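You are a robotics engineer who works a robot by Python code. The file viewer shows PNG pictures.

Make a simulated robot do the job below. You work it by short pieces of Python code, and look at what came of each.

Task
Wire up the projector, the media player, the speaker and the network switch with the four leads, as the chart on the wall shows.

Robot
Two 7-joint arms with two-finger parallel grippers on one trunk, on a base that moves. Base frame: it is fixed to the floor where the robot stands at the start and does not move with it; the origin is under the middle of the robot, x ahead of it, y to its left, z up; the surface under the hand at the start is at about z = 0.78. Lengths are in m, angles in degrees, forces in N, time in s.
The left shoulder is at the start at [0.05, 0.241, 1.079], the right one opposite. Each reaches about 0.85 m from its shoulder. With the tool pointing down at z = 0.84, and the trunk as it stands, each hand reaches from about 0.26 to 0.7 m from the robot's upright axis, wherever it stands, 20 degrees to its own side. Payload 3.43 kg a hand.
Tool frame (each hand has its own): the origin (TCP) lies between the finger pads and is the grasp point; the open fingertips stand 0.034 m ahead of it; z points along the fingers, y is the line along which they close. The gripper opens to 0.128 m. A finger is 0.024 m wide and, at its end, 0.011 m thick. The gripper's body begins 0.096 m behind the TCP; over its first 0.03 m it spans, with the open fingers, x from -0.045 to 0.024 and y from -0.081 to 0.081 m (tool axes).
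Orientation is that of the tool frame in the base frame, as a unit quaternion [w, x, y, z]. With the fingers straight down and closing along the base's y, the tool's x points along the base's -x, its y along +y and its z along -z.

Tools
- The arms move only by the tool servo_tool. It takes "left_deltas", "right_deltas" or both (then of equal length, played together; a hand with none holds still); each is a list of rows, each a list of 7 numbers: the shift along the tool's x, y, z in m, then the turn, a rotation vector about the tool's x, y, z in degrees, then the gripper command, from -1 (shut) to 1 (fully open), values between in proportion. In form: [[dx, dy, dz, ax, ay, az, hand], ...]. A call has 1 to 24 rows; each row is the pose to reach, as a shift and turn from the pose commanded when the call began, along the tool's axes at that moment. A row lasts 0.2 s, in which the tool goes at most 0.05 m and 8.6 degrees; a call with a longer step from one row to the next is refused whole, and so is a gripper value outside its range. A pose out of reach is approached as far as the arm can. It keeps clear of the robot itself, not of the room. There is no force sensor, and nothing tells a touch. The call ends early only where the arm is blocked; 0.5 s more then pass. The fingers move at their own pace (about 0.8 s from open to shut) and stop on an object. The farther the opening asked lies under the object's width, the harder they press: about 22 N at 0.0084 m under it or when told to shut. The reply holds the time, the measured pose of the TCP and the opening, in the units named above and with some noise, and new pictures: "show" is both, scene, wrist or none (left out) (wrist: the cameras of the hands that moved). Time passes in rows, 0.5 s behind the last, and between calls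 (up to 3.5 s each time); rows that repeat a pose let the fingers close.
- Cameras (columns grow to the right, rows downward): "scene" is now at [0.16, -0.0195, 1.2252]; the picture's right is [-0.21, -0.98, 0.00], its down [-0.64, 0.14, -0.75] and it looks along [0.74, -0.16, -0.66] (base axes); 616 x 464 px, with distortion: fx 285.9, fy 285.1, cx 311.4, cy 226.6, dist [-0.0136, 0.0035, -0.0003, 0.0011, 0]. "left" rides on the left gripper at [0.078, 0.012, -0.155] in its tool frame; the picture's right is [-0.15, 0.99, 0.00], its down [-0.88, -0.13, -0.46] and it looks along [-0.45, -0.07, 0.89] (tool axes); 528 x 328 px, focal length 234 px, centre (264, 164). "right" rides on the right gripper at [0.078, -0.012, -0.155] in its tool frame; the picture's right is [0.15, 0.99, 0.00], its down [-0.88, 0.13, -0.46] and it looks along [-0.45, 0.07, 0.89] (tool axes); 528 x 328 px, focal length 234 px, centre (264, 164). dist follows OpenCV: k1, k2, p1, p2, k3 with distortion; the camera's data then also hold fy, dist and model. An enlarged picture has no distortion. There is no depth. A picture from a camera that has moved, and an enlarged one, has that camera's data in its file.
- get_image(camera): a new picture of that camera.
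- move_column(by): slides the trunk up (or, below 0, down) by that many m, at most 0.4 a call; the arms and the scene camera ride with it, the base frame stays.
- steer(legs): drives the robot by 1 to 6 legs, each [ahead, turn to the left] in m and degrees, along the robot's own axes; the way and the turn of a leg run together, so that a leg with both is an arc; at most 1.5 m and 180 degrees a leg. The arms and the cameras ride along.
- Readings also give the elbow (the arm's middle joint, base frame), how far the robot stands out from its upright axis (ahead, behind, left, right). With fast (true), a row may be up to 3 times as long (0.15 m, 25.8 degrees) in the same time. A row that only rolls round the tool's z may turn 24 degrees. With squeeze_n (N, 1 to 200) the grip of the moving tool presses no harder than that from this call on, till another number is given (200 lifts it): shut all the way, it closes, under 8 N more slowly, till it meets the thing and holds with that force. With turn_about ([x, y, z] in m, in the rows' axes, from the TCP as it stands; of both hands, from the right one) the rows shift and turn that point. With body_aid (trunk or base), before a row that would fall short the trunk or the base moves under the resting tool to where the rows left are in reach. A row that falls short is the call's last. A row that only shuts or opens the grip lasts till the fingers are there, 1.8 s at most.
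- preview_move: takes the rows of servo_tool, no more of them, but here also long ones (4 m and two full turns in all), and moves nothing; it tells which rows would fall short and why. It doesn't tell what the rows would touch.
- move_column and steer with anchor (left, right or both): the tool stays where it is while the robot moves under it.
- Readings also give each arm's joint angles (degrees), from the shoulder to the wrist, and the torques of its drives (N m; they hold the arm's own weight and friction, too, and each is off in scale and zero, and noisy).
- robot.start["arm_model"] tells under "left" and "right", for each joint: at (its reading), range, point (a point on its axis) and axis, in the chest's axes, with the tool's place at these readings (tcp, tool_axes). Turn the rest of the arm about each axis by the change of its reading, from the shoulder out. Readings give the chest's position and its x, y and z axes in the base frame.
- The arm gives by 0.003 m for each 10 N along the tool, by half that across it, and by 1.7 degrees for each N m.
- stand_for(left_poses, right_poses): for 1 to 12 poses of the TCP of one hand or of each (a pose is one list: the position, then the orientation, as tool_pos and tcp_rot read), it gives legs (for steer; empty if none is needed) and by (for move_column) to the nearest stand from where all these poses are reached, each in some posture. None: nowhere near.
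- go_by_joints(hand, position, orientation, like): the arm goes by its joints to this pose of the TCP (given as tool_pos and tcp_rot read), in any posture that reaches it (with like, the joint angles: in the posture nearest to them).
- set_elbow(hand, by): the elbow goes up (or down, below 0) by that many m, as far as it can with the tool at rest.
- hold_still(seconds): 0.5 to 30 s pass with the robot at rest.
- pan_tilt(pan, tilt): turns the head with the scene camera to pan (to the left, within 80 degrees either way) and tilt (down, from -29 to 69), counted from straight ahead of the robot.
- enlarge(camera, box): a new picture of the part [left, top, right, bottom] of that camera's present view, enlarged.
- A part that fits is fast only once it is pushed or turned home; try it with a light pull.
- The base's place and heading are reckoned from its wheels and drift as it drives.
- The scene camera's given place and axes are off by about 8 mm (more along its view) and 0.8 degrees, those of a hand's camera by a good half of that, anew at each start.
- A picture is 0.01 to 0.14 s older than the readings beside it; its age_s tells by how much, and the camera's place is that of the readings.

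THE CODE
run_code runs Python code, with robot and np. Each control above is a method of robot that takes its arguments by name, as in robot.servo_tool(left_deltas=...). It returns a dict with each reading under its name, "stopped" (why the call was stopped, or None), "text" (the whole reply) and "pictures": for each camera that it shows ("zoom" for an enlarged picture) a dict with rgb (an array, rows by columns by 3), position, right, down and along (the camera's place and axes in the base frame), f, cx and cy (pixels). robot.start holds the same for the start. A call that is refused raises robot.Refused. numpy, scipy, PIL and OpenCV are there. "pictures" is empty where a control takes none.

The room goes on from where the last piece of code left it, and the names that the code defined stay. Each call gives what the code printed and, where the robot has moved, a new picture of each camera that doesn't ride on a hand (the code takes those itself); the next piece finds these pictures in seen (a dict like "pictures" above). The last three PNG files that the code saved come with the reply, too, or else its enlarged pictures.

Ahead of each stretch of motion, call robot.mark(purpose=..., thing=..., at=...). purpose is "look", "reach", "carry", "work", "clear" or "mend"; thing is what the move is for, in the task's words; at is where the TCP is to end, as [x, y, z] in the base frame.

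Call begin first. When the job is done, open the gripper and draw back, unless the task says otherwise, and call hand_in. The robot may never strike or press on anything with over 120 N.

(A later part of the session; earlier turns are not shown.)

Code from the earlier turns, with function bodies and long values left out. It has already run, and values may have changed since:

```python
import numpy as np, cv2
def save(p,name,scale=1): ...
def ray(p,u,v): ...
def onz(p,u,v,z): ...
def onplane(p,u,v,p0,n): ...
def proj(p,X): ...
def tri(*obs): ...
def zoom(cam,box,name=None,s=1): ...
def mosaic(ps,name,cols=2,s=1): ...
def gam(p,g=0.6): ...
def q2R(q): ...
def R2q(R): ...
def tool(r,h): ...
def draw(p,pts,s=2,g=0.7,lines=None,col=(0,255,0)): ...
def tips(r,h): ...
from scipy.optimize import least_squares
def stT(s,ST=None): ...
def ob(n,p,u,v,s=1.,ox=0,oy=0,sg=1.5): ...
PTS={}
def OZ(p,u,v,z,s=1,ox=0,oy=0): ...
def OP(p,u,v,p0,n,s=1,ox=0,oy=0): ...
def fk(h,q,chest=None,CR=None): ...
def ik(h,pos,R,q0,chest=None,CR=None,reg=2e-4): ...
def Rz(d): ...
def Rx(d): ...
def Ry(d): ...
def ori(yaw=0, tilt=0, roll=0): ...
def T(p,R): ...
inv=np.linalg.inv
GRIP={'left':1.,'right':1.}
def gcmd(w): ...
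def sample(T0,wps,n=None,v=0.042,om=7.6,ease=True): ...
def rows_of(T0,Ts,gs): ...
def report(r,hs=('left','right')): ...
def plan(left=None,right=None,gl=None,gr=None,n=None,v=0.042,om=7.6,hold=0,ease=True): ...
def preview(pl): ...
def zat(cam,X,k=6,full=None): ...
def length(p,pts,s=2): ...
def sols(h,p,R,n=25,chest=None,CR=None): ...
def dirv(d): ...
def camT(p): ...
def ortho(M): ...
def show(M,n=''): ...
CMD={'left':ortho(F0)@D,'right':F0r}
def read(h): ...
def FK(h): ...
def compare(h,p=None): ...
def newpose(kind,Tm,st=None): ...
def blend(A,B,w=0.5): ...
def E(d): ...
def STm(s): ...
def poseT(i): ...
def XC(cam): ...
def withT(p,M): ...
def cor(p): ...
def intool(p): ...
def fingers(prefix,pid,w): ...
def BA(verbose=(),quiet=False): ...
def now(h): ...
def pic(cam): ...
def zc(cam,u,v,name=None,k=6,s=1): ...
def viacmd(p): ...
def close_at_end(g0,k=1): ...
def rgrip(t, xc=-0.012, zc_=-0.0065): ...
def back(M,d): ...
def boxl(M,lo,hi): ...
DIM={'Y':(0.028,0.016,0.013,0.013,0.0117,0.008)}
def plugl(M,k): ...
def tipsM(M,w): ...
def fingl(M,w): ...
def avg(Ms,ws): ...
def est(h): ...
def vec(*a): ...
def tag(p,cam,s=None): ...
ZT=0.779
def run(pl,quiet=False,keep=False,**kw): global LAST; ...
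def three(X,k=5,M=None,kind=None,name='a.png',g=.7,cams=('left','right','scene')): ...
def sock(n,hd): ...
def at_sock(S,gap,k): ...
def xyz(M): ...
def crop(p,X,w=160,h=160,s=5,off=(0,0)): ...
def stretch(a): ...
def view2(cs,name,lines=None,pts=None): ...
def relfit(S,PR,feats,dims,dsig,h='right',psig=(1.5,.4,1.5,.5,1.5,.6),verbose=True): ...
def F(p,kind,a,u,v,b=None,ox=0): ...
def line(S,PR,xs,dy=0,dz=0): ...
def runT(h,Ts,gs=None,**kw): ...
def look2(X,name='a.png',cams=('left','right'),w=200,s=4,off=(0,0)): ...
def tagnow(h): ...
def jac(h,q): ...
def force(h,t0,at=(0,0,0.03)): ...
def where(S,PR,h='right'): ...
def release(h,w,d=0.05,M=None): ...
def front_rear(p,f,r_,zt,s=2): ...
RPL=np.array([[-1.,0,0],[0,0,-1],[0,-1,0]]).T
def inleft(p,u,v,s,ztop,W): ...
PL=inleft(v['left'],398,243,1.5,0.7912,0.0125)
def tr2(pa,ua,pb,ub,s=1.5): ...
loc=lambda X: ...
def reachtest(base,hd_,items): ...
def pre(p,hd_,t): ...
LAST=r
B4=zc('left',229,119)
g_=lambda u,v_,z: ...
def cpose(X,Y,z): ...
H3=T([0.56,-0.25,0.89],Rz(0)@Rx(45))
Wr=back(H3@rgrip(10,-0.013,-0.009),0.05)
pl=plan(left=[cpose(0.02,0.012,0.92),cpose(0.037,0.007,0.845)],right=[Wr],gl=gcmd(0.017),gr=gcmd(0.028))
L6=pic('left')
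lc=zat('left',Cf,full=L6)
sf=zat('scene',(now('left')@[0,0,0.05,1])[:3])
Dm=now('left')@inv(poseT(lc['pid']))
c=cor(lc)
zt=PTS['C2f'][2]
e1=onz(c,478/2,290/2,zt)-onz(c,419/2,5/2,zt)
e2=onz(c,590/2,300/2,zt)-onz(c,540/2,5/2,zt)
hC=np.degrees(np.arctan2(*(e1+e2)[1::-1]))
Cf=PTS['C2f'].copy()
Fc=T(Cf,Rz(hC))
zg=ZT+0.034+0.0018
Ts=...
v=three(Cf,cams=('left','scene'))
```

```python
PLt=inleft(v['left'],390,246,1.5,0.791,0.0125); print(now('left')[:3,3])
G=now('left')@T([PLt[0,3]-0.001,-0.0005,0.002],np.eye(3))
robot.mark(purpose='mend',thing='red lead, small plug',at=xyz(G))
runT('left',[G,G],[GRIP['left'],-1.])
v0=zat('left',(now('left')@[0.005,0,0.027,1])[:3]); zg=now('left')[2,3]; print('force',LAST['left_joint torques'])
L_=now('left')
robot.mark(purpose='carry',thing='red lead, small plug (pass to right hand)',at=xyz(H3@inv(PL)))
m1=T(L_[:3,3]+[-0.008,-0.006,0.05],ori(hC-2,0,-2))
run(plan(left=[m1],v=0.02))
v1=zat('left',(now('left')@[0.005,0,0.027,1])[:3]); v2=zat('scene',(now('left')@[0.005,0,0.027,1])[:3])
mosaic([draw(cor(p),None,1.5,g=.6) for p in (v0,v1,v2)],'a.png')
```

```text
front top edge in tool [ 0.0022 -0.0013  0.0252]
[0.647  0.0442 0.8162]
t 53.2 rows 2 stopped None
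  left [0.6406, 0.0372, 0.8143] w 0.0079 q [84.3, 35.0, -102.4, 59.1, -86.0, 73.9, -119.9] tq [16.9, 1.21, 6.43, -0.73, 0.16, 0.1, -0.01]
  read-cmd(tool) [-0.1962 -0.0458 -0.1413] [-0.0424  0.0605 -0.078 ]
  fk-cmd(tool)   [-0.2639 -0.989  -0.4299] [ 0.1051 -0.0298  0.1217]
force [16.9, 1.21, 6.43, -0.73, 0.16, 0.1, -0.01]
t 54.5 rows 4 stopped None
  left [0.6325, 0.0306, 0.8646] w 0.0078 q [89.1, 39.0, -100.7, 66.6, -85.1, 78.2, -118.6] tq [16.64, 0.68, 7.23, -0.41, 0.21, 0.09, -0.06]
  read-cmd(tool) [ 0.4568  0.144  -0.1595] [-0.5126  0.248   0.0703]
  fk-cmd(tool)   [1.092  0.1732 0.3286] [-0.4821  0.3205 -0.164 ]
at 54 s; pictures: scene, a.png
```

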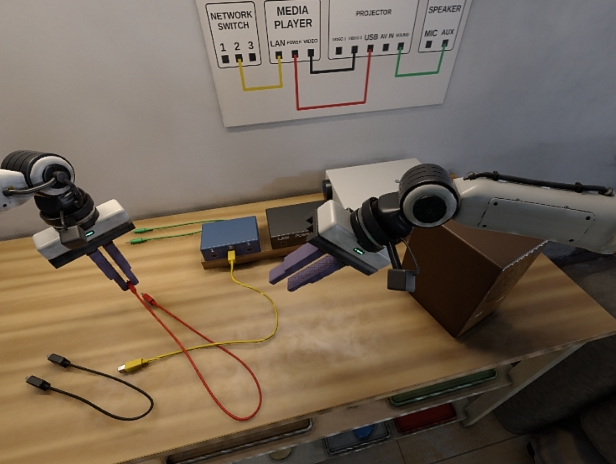

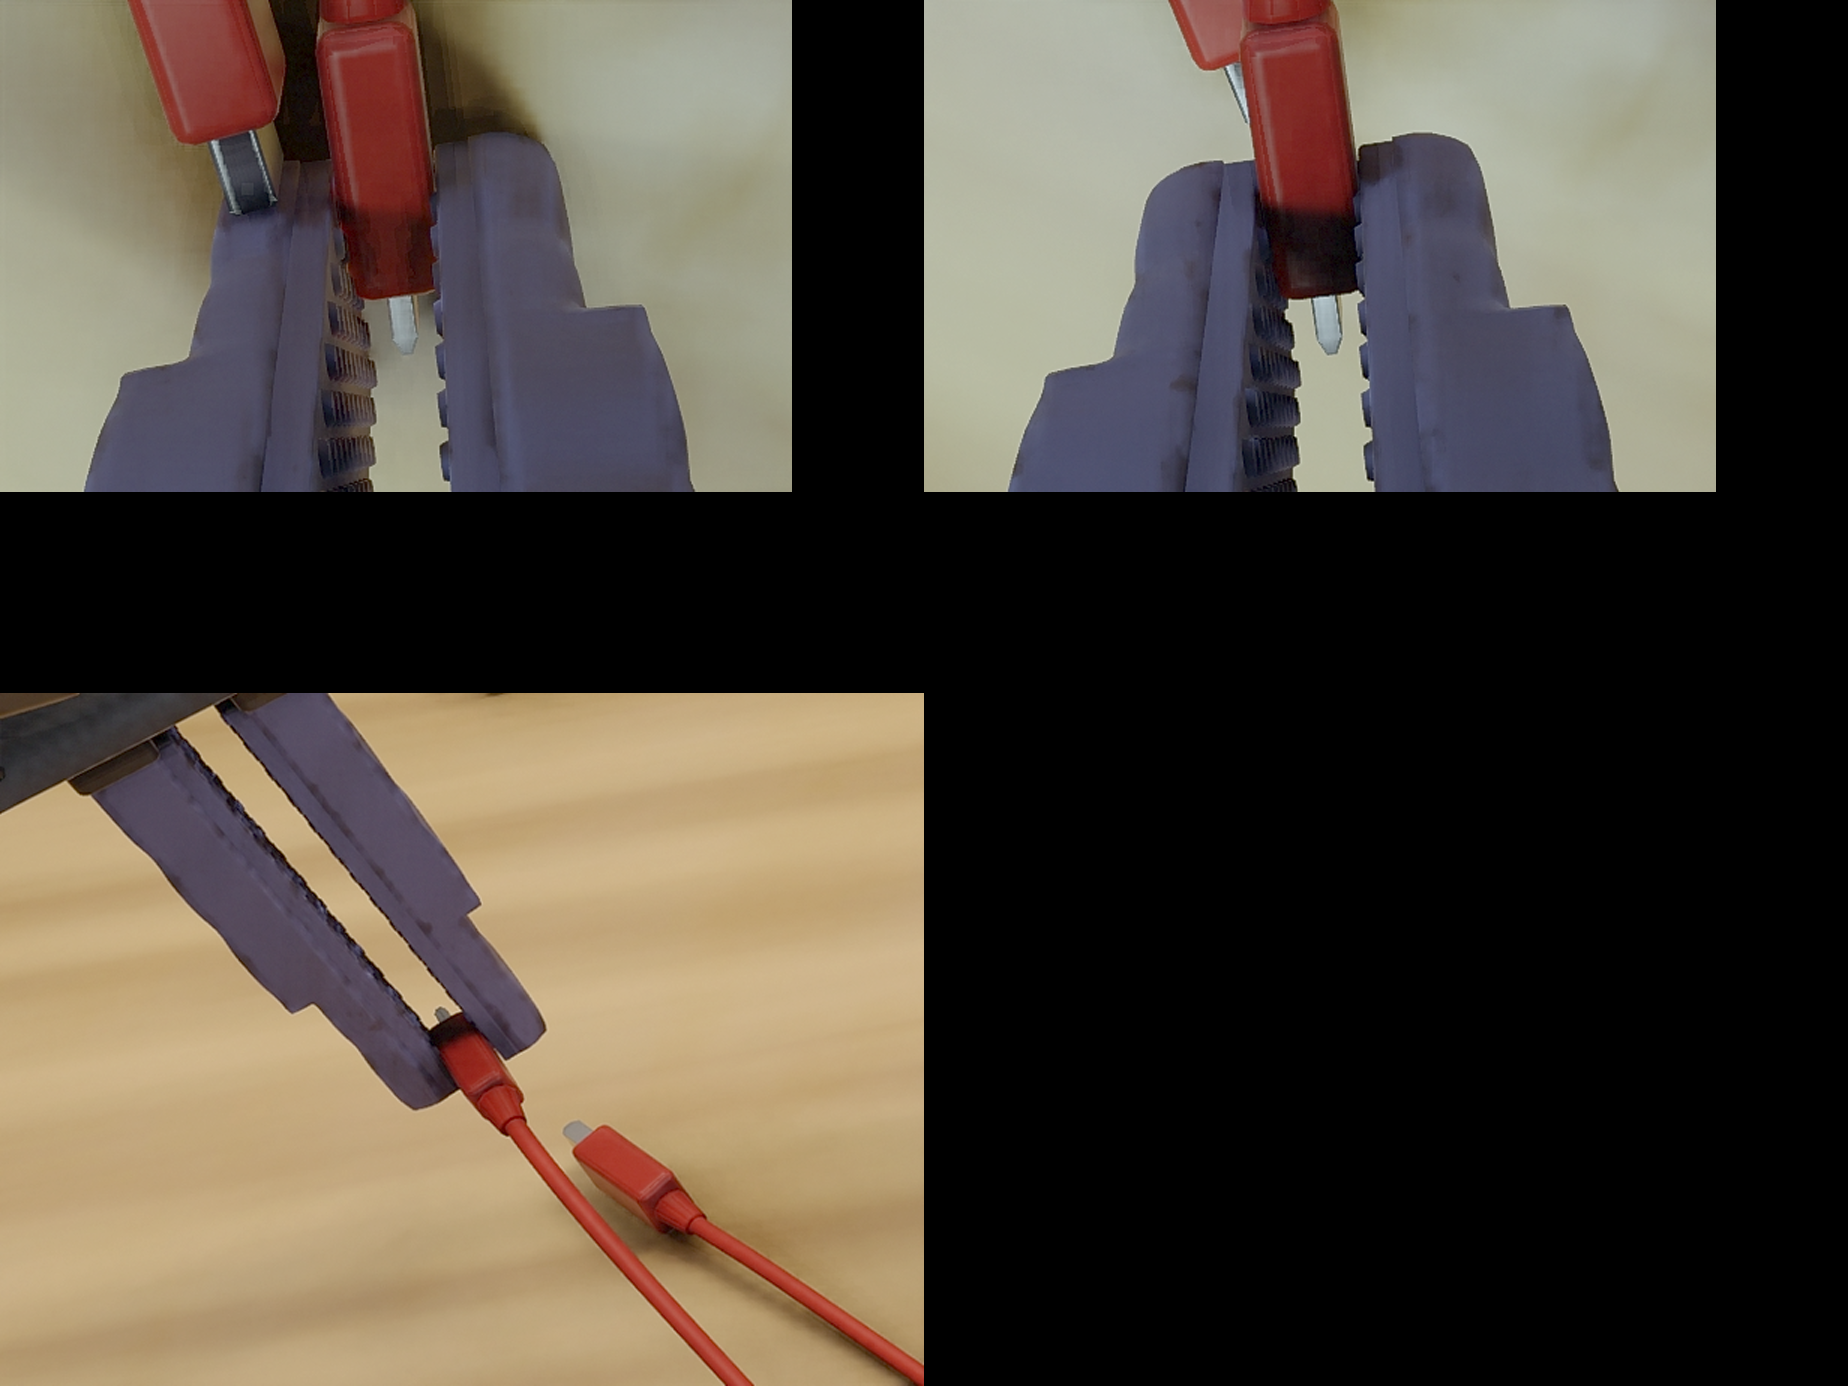

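```python
f_=onz(intool(v1),(1321-924)/1.5,296/1.5,zg-0.7905); print(f_,zg)
PL=T([f_[0],0,f_[2]+0.0058],RPL)
H3=T([0.61,-0.25,0.91],Rz(0)@Rx(45)); TLh=H3@inv(PL)
XC_=-(0.012-f_[0])-0.0015; print('corner',XC_)
Wr=back(H3@rgrip(10,XC_,-0.009),0.045)
m2=blend(now('left'),TLh,0.45); m2[:3,3]+=[0.005,0,0.03]
robot.mark(purpose='carry',thing='red lead, small plug (pass to right hand)',at=xyz(TLh))
pl=plan(left=[m2,TLh],right=[Wr],v=0.03,om=6); preview(pl); run(pl); print(LAST['right_elbow'])
H=now('left')@PL
v=three(H[:3,3],k=6,M=H,kind='C')
```

```text
[ 0.0012 -0.0004  0.0239] 0.8144456326299138
corner -0.012268763358749048
11 rows: every row is in reach
t 57.0 rows 11 stopped None
  left [0.6061, -0.2347, 0.9299] w 0.0078 q [77.7, 32.7, -81.9, 76.7, -62.8, 61.3, -149.2] tq [16.15, 2.22, 8.25, 1.24, 0.63, -0.45, 0.08]
  read-cmd(tool) [-0.2837  0.9535  0.6493] [0.2838 0.1148 0.1765]
  fk-cmd(tool)   [0.8524 0.7374 0.4817] [0.2649 0.0811 0.1636]
  right [0.5658, -0.3035, 0.9586] w 0.0277 q [73.2, 43.9, -75.4, 104.1, 93.9, -51.6, 59.6] tq [14.54, 0.54, 8.22, 1.75, 0.15, 0.62, 0.01]
  read-cmd(tool) [ 0.8713  0.7912 -1.396 ] [-0.3613  0.3396 -0.1433]
  fk-cmd(tool)   [ 1.6629 -0.0559 -1.8165] [-0.2641  0.3114 -0.0456]
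[0.358, -0.722, 1.0979]
at 57 s; pictures: scene, a.png
```

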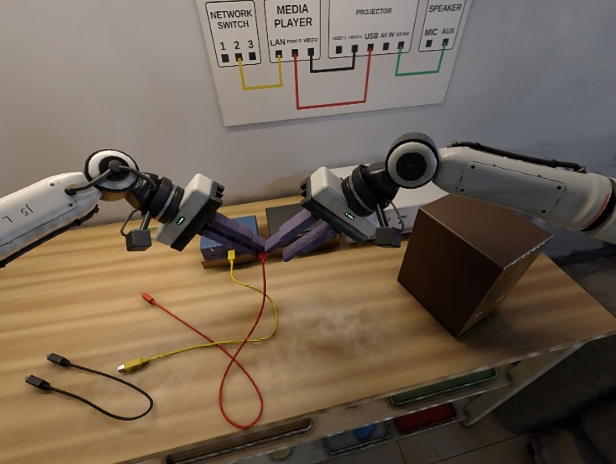

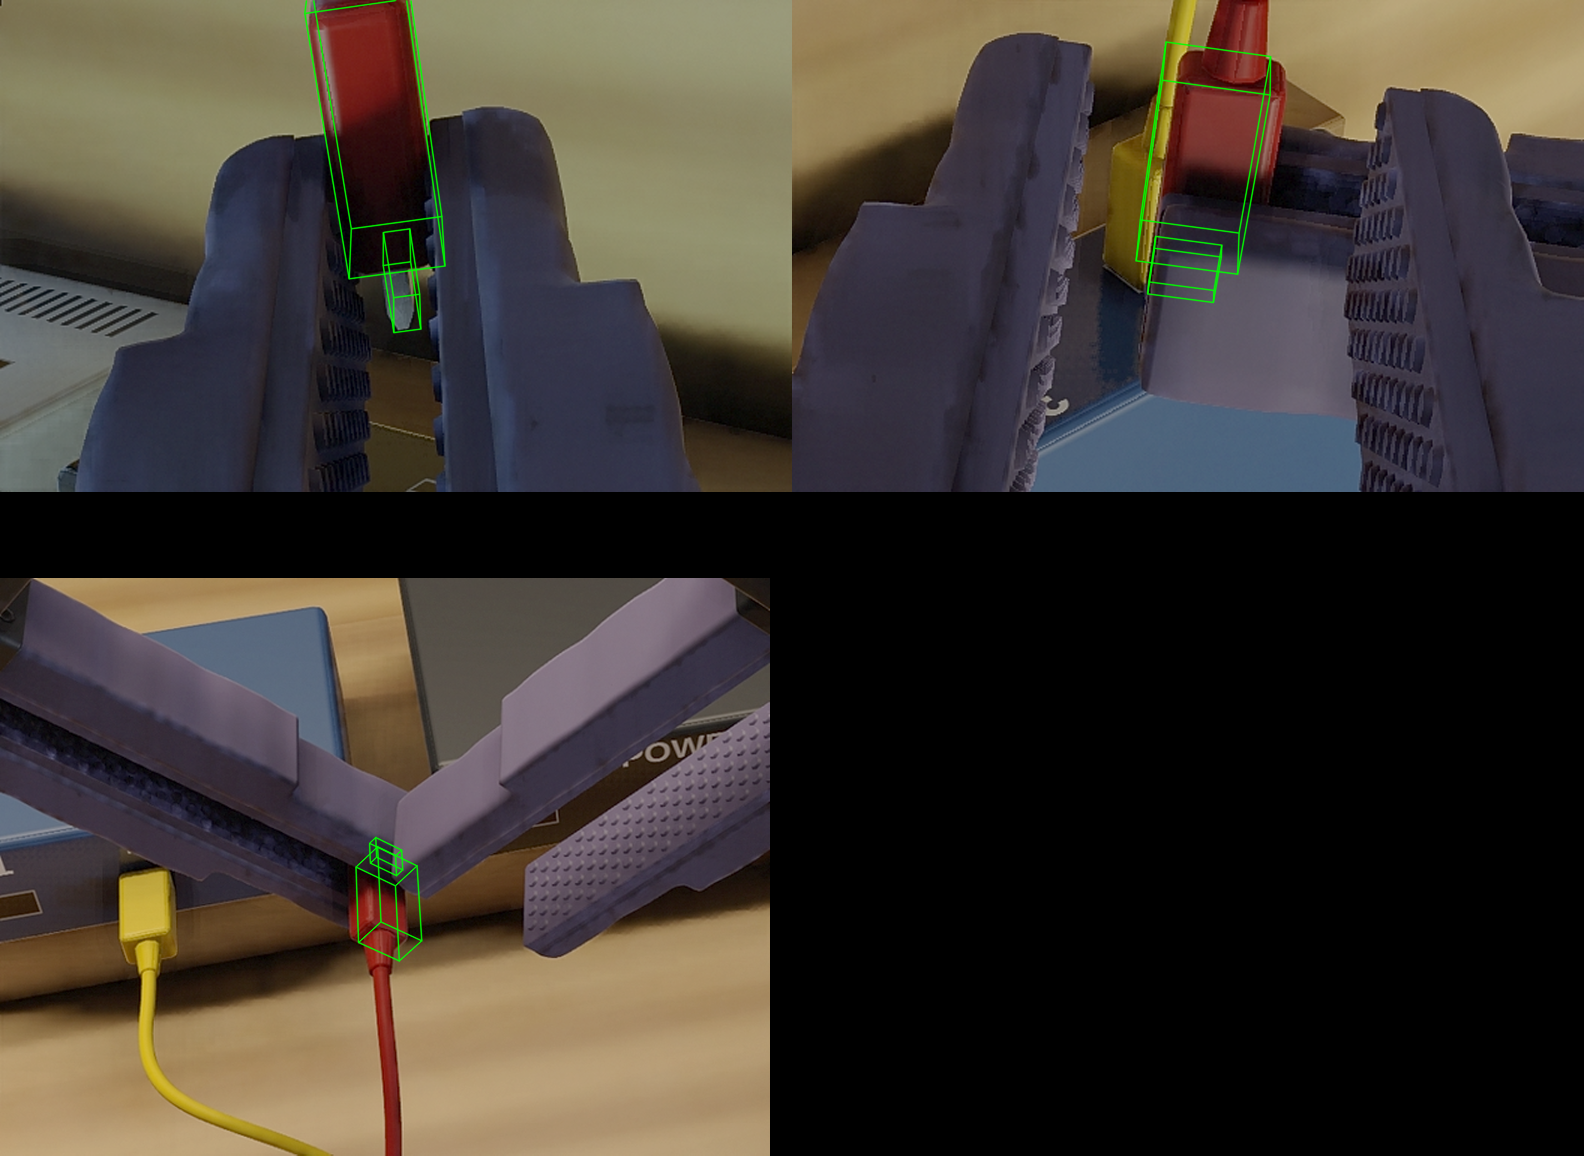

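```python
def rearface(M,k): return (M@[-DIM[k][0],0,0,1])[:3]
def showH(H,k):
    X=(H@[-0.015,0,0,1])[:3]
    c1=crop(v['right'],X,260,260,3); c2=crop(v['scene'],X,260,260,3,off=(50,0))
    ls=plugl(H,k)+[((H@[-DIM[k][0],0,0,1])[:3],(H@[-DIM[k][0]-0.011,0,0,1])[:3])]
    view2([c1,c2],'a.png',lines=ls,pts=tipsM(now('right'),LAST['right_grip_width'])+tipsM(now('left'),LAST['left_grip_width'])); return c1,c2
v['right']=zat('right',(H@[-0.015,0,0,1])[:3])
c1,c2=showH(H,'C')
```

```text
at 57 s; pictures: a.png
```

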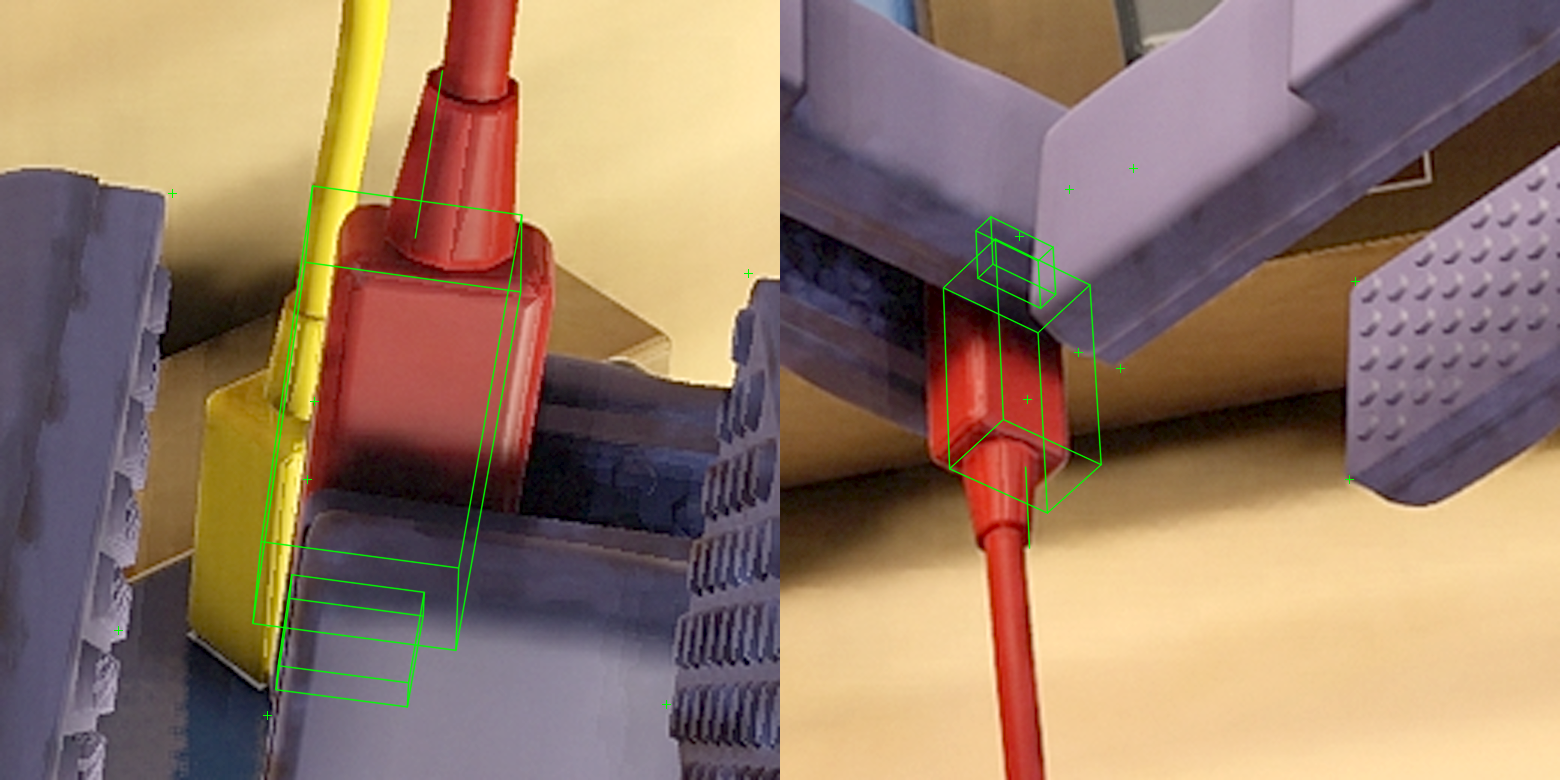

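```python
def shift_fit(X,obs):  # obs: (pic,du,dv)
    def f(d): return np.r_[np.concatenate([(proj(cor(p),X+d)-proj(cor(p),X)-[du,dv])/(p['f']/1400) for p,du,dv in obs]),d/0.003]
    s=least_squares(f,np.zeros(3),x_scale=1e-3); print('shift',s.x*1000,'res',s.fun[:-3].round(1)); return s.x
d=shift_fit(rearface(H,'C'),[(c1,35,10),(c2,-25,-13)])
H[:3,3]+=d; print('in plug frame',H[:3,:3].T@d*1000)
TRh=H@rgrip(10,XC_,-0.009)
robot.mark(purpose='reach',thing='red lead, small plug (pass to right hand)',at=xyz(TRh))
run(plan(right=[TRh],v=0.025,hold=2,gr=close_at_end(GRIP['right'])))
v=three(H[:3,3],k=6)
```

```text
shift [1.0189 2.319  0.8108] res [0.2 0.4 0.3 0.9]
in plug frame [ 1.0137  2.2184 -1.0604]
t 58.7 rows 5 stopped None
  right [0.5738, -0.2689, 0.926] w 0.012 q [71.3, 37.2, -78.0, 99.7, 87.7, -48.8, 62.5] tq [14.04, 0.42, 8.51, 2.17, 0.27, 0.92, -0.08]
  read-cmd(tool) [1.3626 0.2773 0.0674] [ 0.1469 -0.0844 -0.0973]
  fk-cmd(tool)   [ 1.4972 -0.0716  0.0472] [ 0.2232 -0.0971 -0.1367]
at 59 s; pictures: scene, a.png
```

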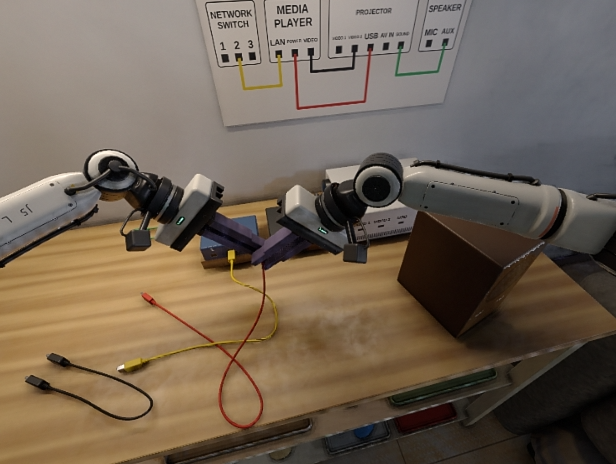

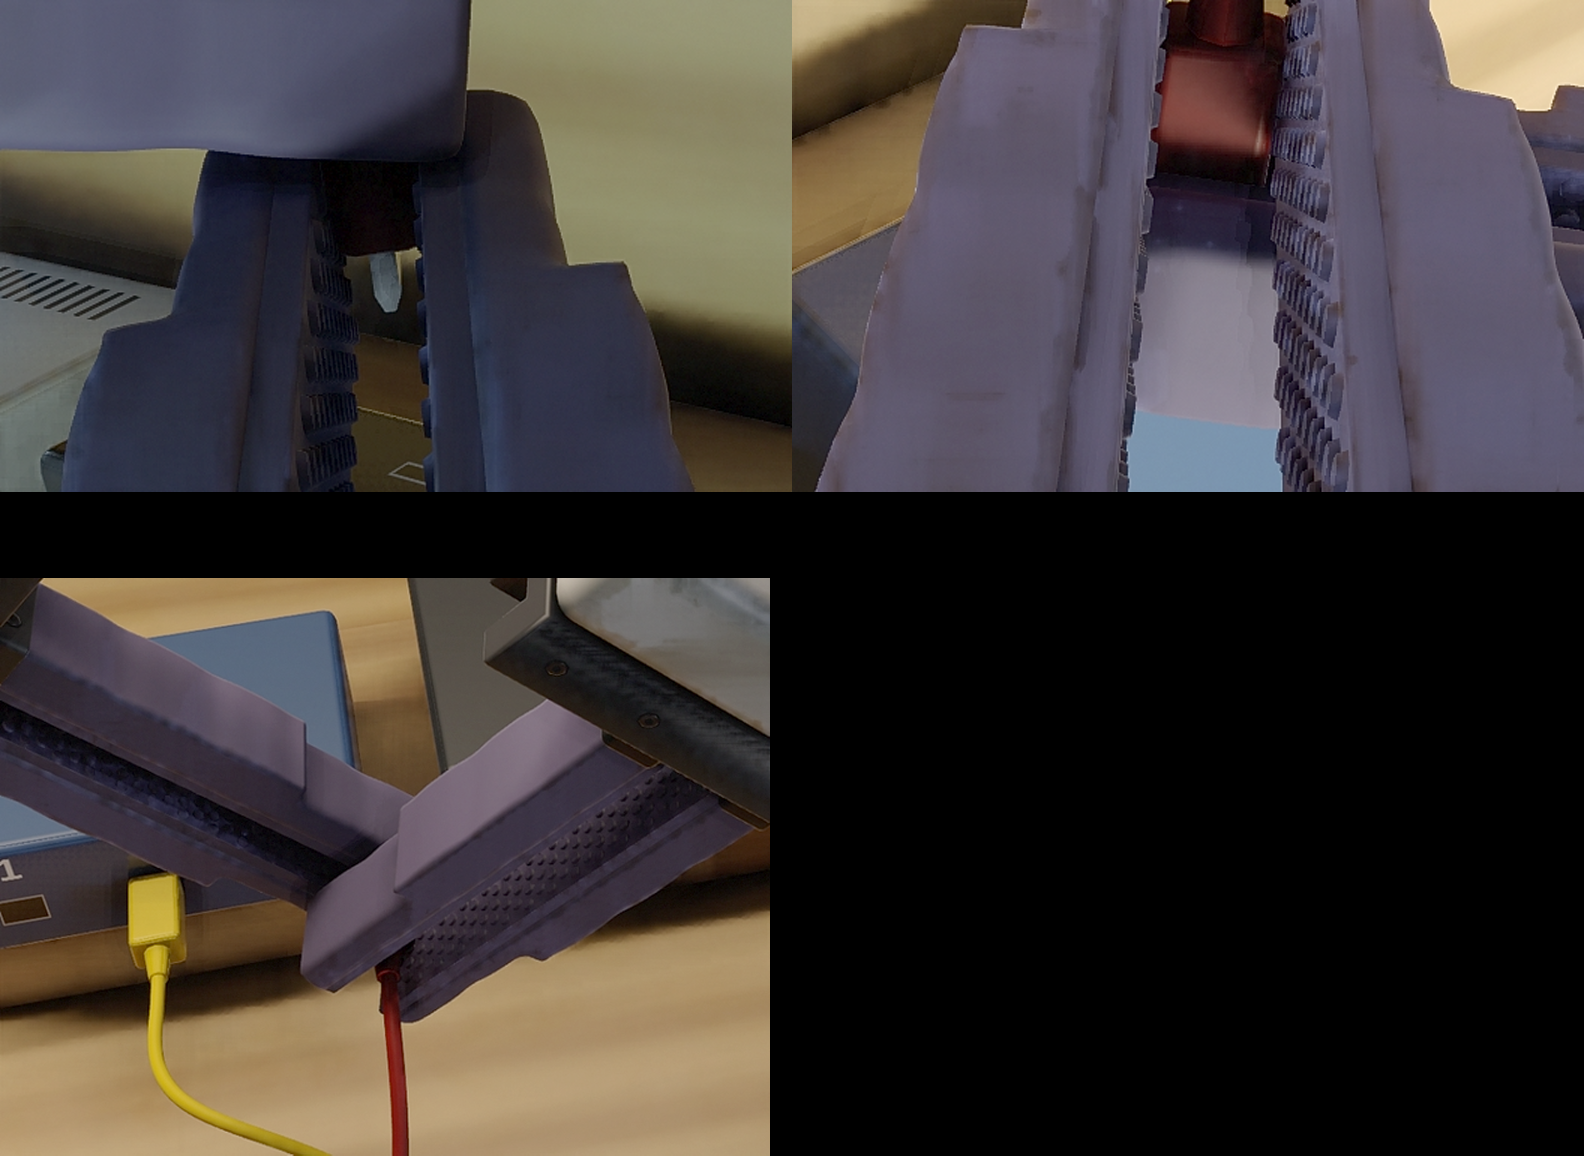

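```python
def let_go_left(thing,w):
    L_=now('left'); robot.mark(purpose='clear',thing=thing,at=xyz(back(L_,0.04)))
    run({'left':([L_,back(L_,0.018),back(L_,0.04)],[gcmd(w)]*3,[0]*3)},quiet=True)
PR=inv(now('right'))@H; PR[1,3]=0
let_go_left('red lead, small plug (pass to right hand)',0.026)
SH=3.6
TR=at_sock(sock('POWER',SH),0.010,'C')@inv(PR)
VL=T([0.664,-0.205,0.897],ori(0,8,-55))
robot.mark(purpose='carry',thing='red lead to media player POWER',at=xyz(TR))
mid=blend(now('right'),TR,0.6); mid[:3,3]+=[-0.015,-0.012,0.0]
pl=plan(left=[VL],right=[mid,TR],v=0.03); preview(pl); run(pl); print(LAST['right_elbow'])
Pm=now('right')@PR; tq0=np.array(LAST['right_joint torques'])
Xm=(Pm@[0.009,0,0,1])[:3]
vs,(cl,cr)=look2(Xm,w=160,s=5)
mosaic([gam(vs['left']),gam(vs['right'])],'b.png',s=1.5)
```

```text
t 60.2 rows 3 stopped None
  left [0.6059, -0.2047, 0.9586] w 0.026 q [79.9, 36.5, -80.1, 77.9, -61.2, 65.6, -149.5] tq [15.74, 1.32, 8.92, 0.99, 0.77, -0.31, -0.03]
7 rows: every row is in reach
t 62.1 rows 7 stopped None
  left [0.6581, -0.2135, 0.8975] w 0.026 q [68.0, 31.9, -74.7, 66.1, -58.1, 54.9, -164.3] tq [16.6, 2.39, 8.07, 2.01, 0.67, -0.39, 0.08]
  read-cmd(tool) [ 0.705  -1.9252  1.7971] [ 0.0477 -0.1199  0.1881]
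  fk-cmd(tool)   [ 1.56   -2.4368  1.3565] [-0.0296 -0.112   0.1647]
  right [0.6536, -0.3479, 0.8489] w 0.012 q [83.8, 16.3, -94.8, 69.8, 77.9, -76.0, 54.2] tq [18.16, 0.27, 7.49, 0.9, -0.29, 0.09, -0.08]
  read-cmd(tool) [-1.5351 -0.0401  0.3326] [ 0.1803 -0.251   0.2027]
  fk-cmd(tool)   [-0.6347  0.2273 -0.461 ] [ 0.3018 -0.2699  0.089 ]
[0.4244, -0.5835, 1.1265]
at 62 s; pictures: scene, a.png, b.png
```

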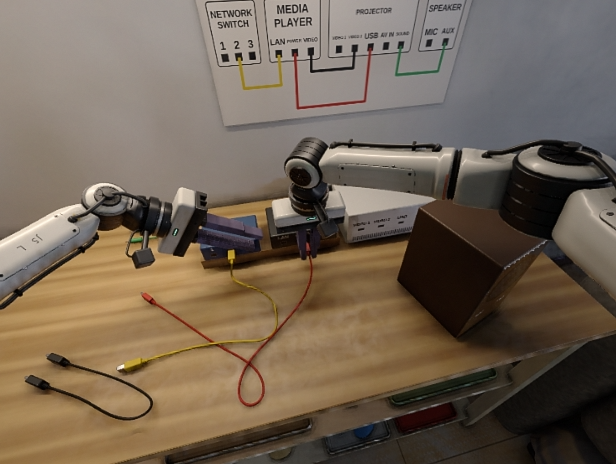

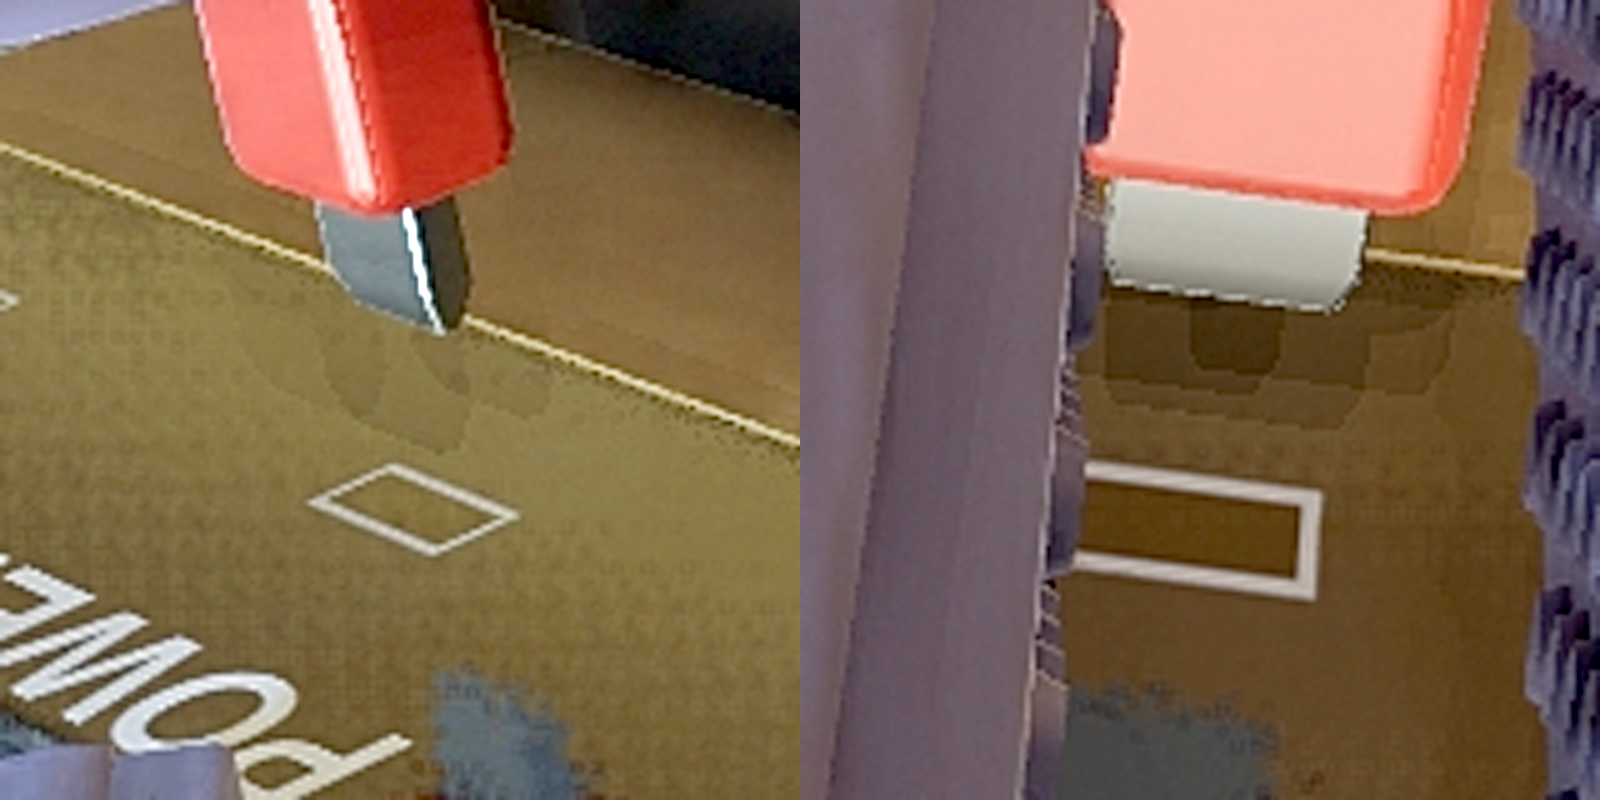

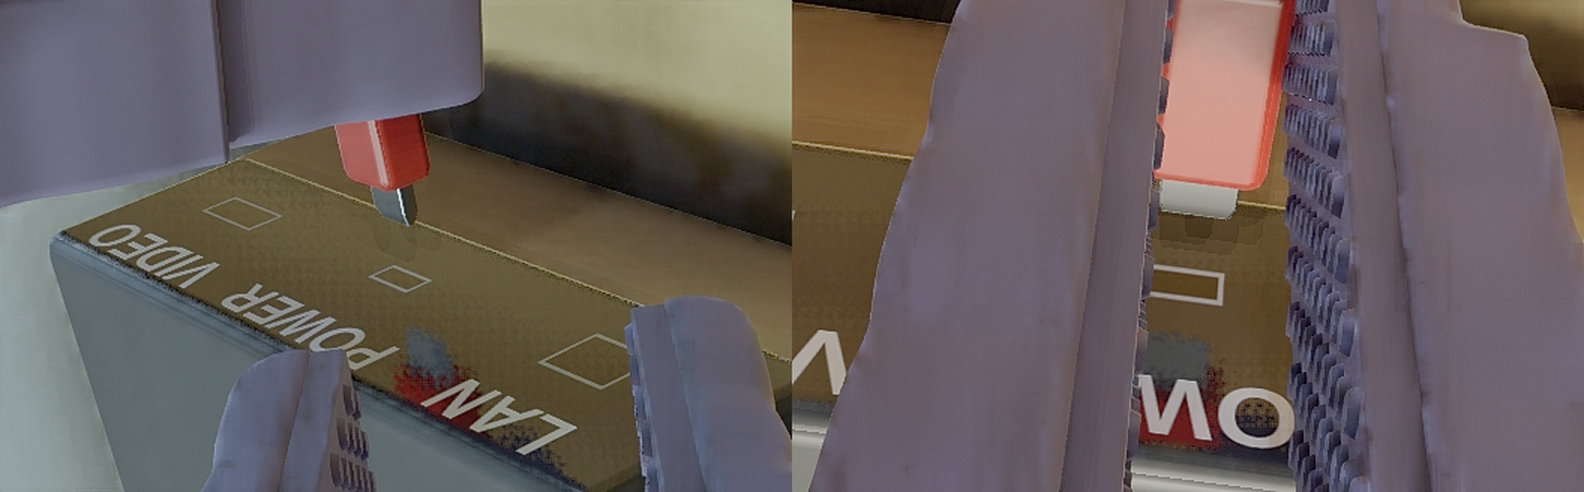

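```python
def sockF(p,pts,ox=0):
    nm={'tr':'(0,-a/2,b/2)','tl':'(0,a/2,b/2)','bl':'(0,a/2,-b/2)','br':'(0,-a/2,-b/2)'}; out=[]
    for k,(u,v_) in pts.items():
        if k in nm: out.append(F(p,'S',nm[k],u,v_,ox=ox))
        elif k=='top': out.append(F(p,'S',nm['tl'],u,v_,nm['tr'],ox=ox))
        elif k=='bot': out.append(F(p,'S',nm['bl'],u,v_,nm['br'],ox=ox))
    return out
def plugF(p,pts,ox=0):
    sg={'tr':(-1,1),'tl':(1,1),'bl':(1,-1),'br':(-1,-1)}; out=[]
    for k,(u,v_) in pts.items():
        ty,cn=k.split('_')[:2]
        if ty=='B': out.append(F(p,'P','(0,-.005,Hb/2)',u,v_,'(0,.005,Hb/2)',ox=ox)); continue
        y,z=sg[cn]
        if ty=='s': out.append(F(p,'P','(s,%d*w/2,%d*h/2)'%(y,z),u,v_,ox=ox))
        if ty=='e': out.append(F(p,'P','(0,%d*w/2,%d*h/2)'%(y,z),u,v_,'(s,%d*w/2,%d*h/2)'%(y,z),ox=ox))
        if ty=='n': out.append(F(p,'P','(l,%d*wn/2,%d*hn/2)'%(y,z),u,v_,ox=ox))
    return out
feats=sockF(cl,dict(tr=(306,502),tl=(436,557),bl=(521,514),br=(392,462)))+sockF(cr,dict(bl=(1324,491),tl=(1316,601),bot=(1087,461),top=(1075,571)),800)
feats+=plugF(cl,dict(e_tr=(316,207),s_tr=(331,272),e_tl=(409,212),e_tl_2=(428,288),e_bl=(455,200),s_bl=(471,285),n_tr=(357,301),n_tl=(441,334),B_1=(280,187)))
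feats+=plugF(cr,dict(n_tr=(1119,285),n_tl=(1337,311),e_tl=(1370,215),s_tl=(1362,280),B_1=(1130,180),B_2=(1390,213)),800)
dC=dict(s=0.0056,l=0.007,w=0.0082,h=0.0025,wn=0.0068,hn=0.0008,a=0.0108,b=0.005,Hb=0.008); sC=dict(s=.5,l=.3,w=.3,h=.2,wn=.7,hn=.2,a=.5,b=.5,Hb=.4)
Sn,PRn,dn,W=relfit(sock('POWER',SH),PR,feats,dC,sC)
```

```text
res [-0.3  0.2 -0.8 -0.1  0.5  0.3  0.4  0.2 -0.1  0.4  0.1 -0.3  0.2 -0.7  0.2 -0.2 -0.8  0.  -0.7 -0.1  0.2 -0.   0.3  0.4  0.4 -0.2  0.1 -0.2 -0.5
 -0.3 -0.2  0.6 -0.3  0.9 -0.1 -0.1]
{'s': np.float64(5.3), 'l': np.float64(7.12), 'w': np.float64(8.13), 'h': np.float64(2.39), 'wn': np.float64(6.98), 'hn': np.float64(0.9), 'a': np.float64(10.91), 'b': np.float64(5.06), 'Hb': np.float64(7.94)}
PR change [-1.64  0.26 -1.66 -0.15 -0.59  0.35] S change [-1.15 -0.76  0.21 -0.02  0.02 -0.  ]
shoulder in socket frame [-11.15   1.15  -1.36  -0.34  -0.83   0.23] +- [0.19 0.22 0.18 0.52 1.14 0.66]
at 62 s; pictures: none, as the robot has not moved
```

```python
PR=PRn; SK=Sn; dC=dn
Ts=line(SK,PR,[-0.0125,-0.009])
robot.mark(purpose='work',thing='red lead into media player POWER',at=xyz(line(SK,PR,[0])[0]))
runT('right',Ts,keep=True); where(SK,PR); tq0=np.array(LAST['right_joint torques'])
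vs,(cl,cr)=look2((SK@[-0.003,0,0,1])[:3],w=130,s=6)
```

```text
t 62.8 rows 2 stopped None
  right [0.661, -0.348, 0.8508] w 0.012 q [83.6, 15.5, -93.8, 66.4, 79.3, -76.1, 51.3] tq [17.64, -0.36, 7.11, 0.9, -0.29, 0.07, -0.02]
  read-cmd(tool) [-0.4474  0.4072  0.4185] [-0.4697  0.0367 -0.2203]
  fk-cmd(tool)   [-0.2551  0.1533 -0.5708] [-0.4856 -0.0803 -0.1136]
plug in socket frame [-8.73  0.52  0.4 ] [ 0.45 -0.05  0.22]
at 63 s; pictures: scene, a.png
```

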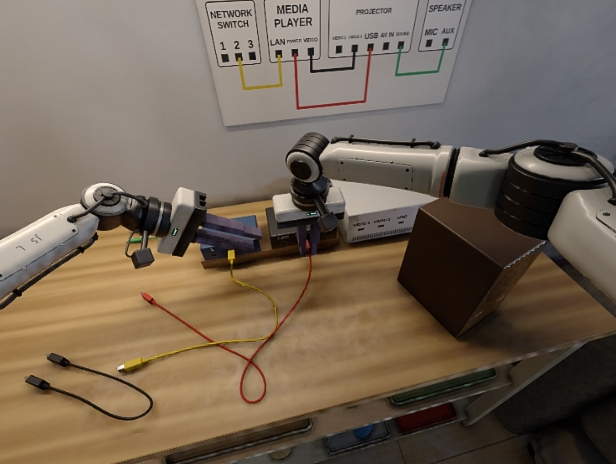

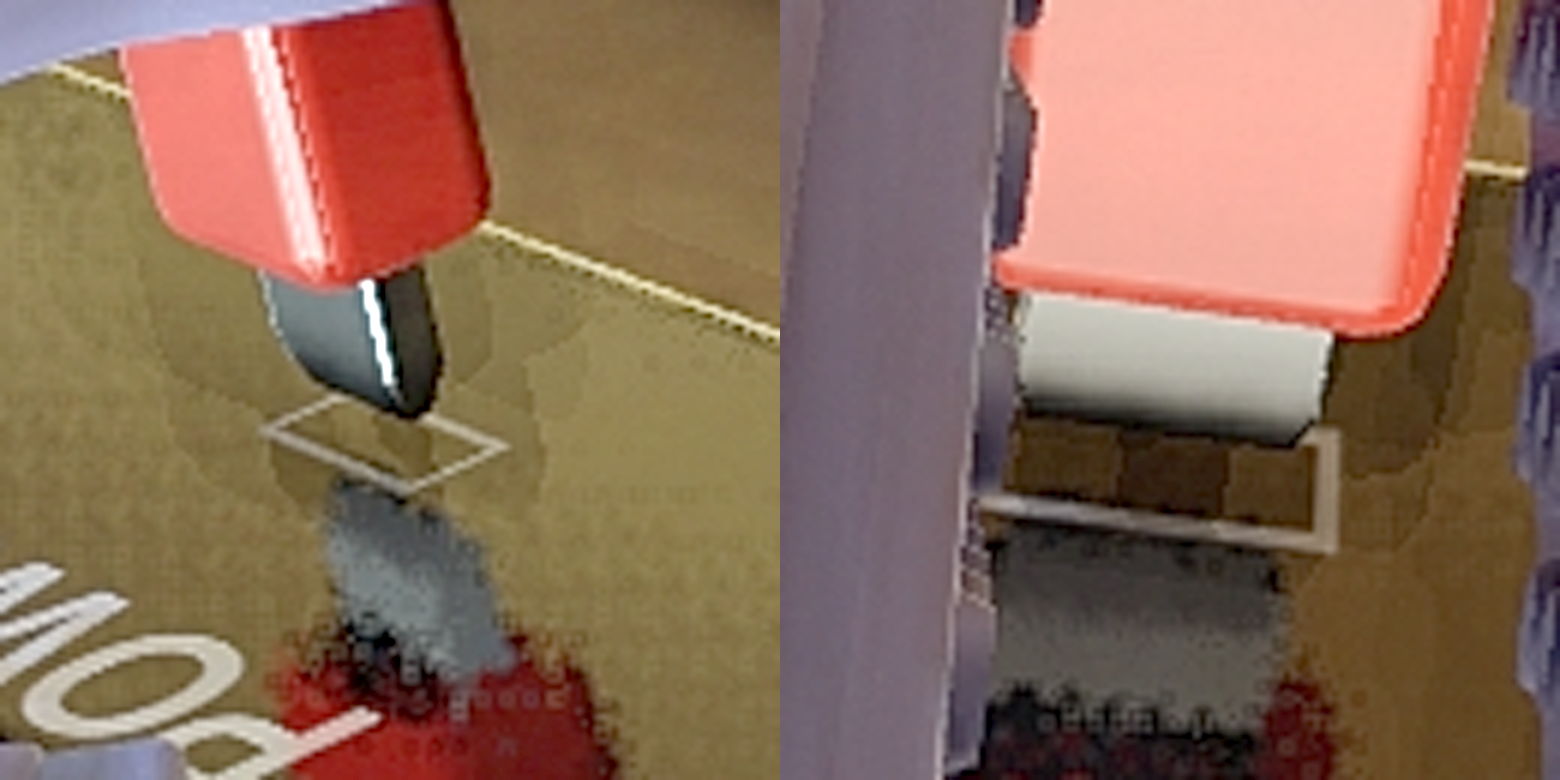

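```python
feats=sockF(cl,dict(tr=(260,432),tl=(409,497),bl=(512,446)))+sockF(cr,dict(bl=(1341,430),tl=(1337,555),top=(980,508)),780)
feats+=plugF(cl,dict(e_tr=(259,273),s_tr=(277,342),e_tl=(368,286),e_bl=(425,268),s_bl=(443,362),n_tr=(313,378),n_tl=(409,418),B_1=(220,252)))
feats+=plugF(cr,dict(n_tr=(1030,415),n_tl=(1295,447),e_tl=(1335,337),s_tl=(1324,410),B_1=(1030,292),B_2=(1350,337)),780)
Sn,PRn,dn,W=relfit(SK,PR,feats,dC,{k:.15 for k in dC},psig=(.3,.2,.3,.3,.6,.3))
PR=PRn; SK=Sn
runT('right',line(SK,PR,[-0.008,-0.006,-0.004,-0.002,0.0,0.002,0.004],dz=-0.0001),keep=True)
print('F',force('right',tq0)); where(SK,PR)
vs,cs=look2(SK[:3,3],w=200,s=4)
```

```text
res [-0.7  0.  -0.1 -0.2  0.8  0.2  0.2  0.2 -0.1 -0.3  0.2  0.4 -0.  -0.5  0.2 -0.4  0.1 -0.  -0.3  0.3  0.2  0.3  0.   0.2 -0.2 -0.3 -0.   0.3 -0.3
  1.  -0.   0.9]
{'s': np.float64(5.23), 'l': np.float64(7.08), 'w': np.float64(8.12), 'h': np.float64(2.4), 'wn': np.float64(7.0), 'hn': np.float64(0.89), 'a': np.float64(10.87), 'b': np.float64(5.01), 'Hb': np.float64(7.98)}
PR change [-0.05 -0.02  0.04 -0.01  0.2   0.03] S change [-0.19 -0.54 -0.13  0.01  0.01 -0.  ]
shoulder in socket frame [-3.97  0.44  0.47 -0.02  0.19  0.04] +- [0.17 0.14 0.17 0.38 0.59 0.49]
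t 64.5 rows 7 stopped None
  right [0.671, -0.3478, 0.851] w 0.012 q [83.3, 13.6, -93.2, 61.8, 80.2, -76.5, 48.2] tq [19.83, 0.64, 7.38, -1.73, -2.02, 1.88, -0.11]
  read-cmd(tool) [ 2.4885  0.3737 -0.9898] [-0.5859  0.9212 -0.248 ]
  fk-cmd(tool)   [ 3.7978  1.5389 -1.5046] [-0.493   0.8162 -0.3119]
F [10.0714  1.2294 -2.8026]
plug in socket frame [-0.    1.66  0.25] [0.46 0.84 0.38]
at 64 s; pictures: scene, a.png
```

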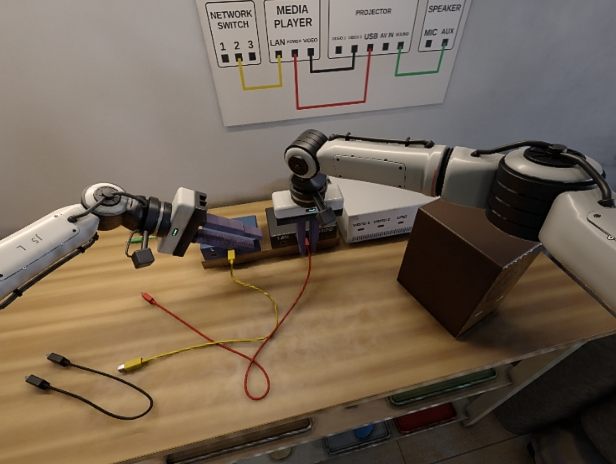

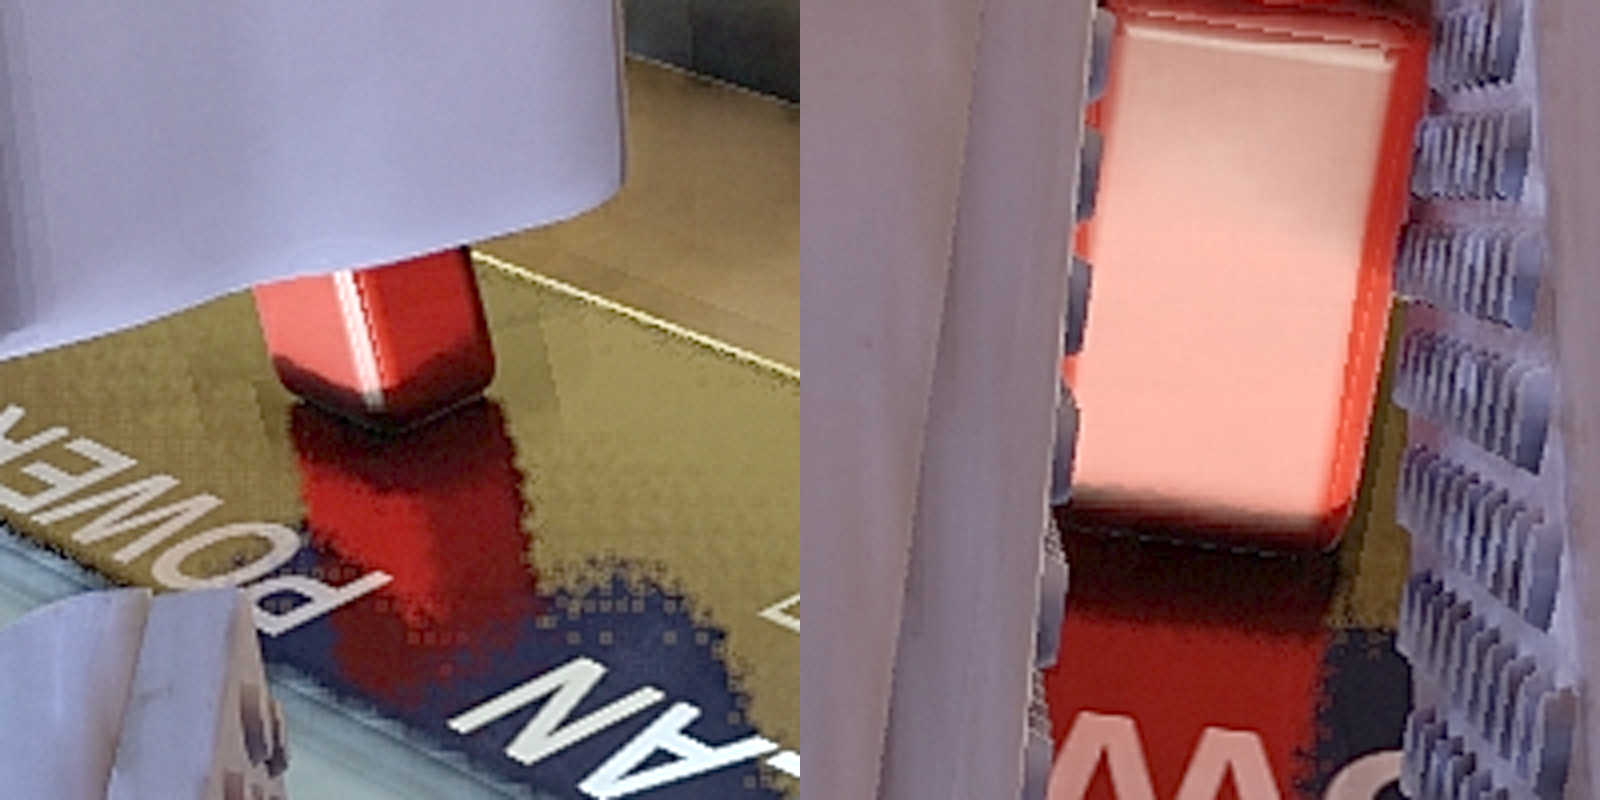

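```python
runT('right',line(SK,PR,[0.006,0.006,0.001,-0.0018]),keep=True,quiet=True)
print('F',force('right',tq0)); where(SK,PR)
vs,cs=look2(SK[:3,3],w=200,s=4)
S6=pic('scene'); y1=zat('scene',PTS['Yn'],full=S6); save(draw(cor(y1),[PTS['Yn']],1.5),'b.png')
```

```text
t 65.4 rows 4 stopped None
  right [0.6708, -0.3477, 0.8506] w 0.012 q [83.3, 14.3, -93.2, 63.2, 79.3, -76.1, 49.3] tq [17.29, 0.3, 6.63, 0.34, -0.48, 0.13, 0.01]
F [ 1.0272 -0.2918 -1.5309]
plug in socket frame [1.26 0.03 0.65] [0.4  0.05 0.19]
at 65 s; pictures: scene, a.png, b.png
```

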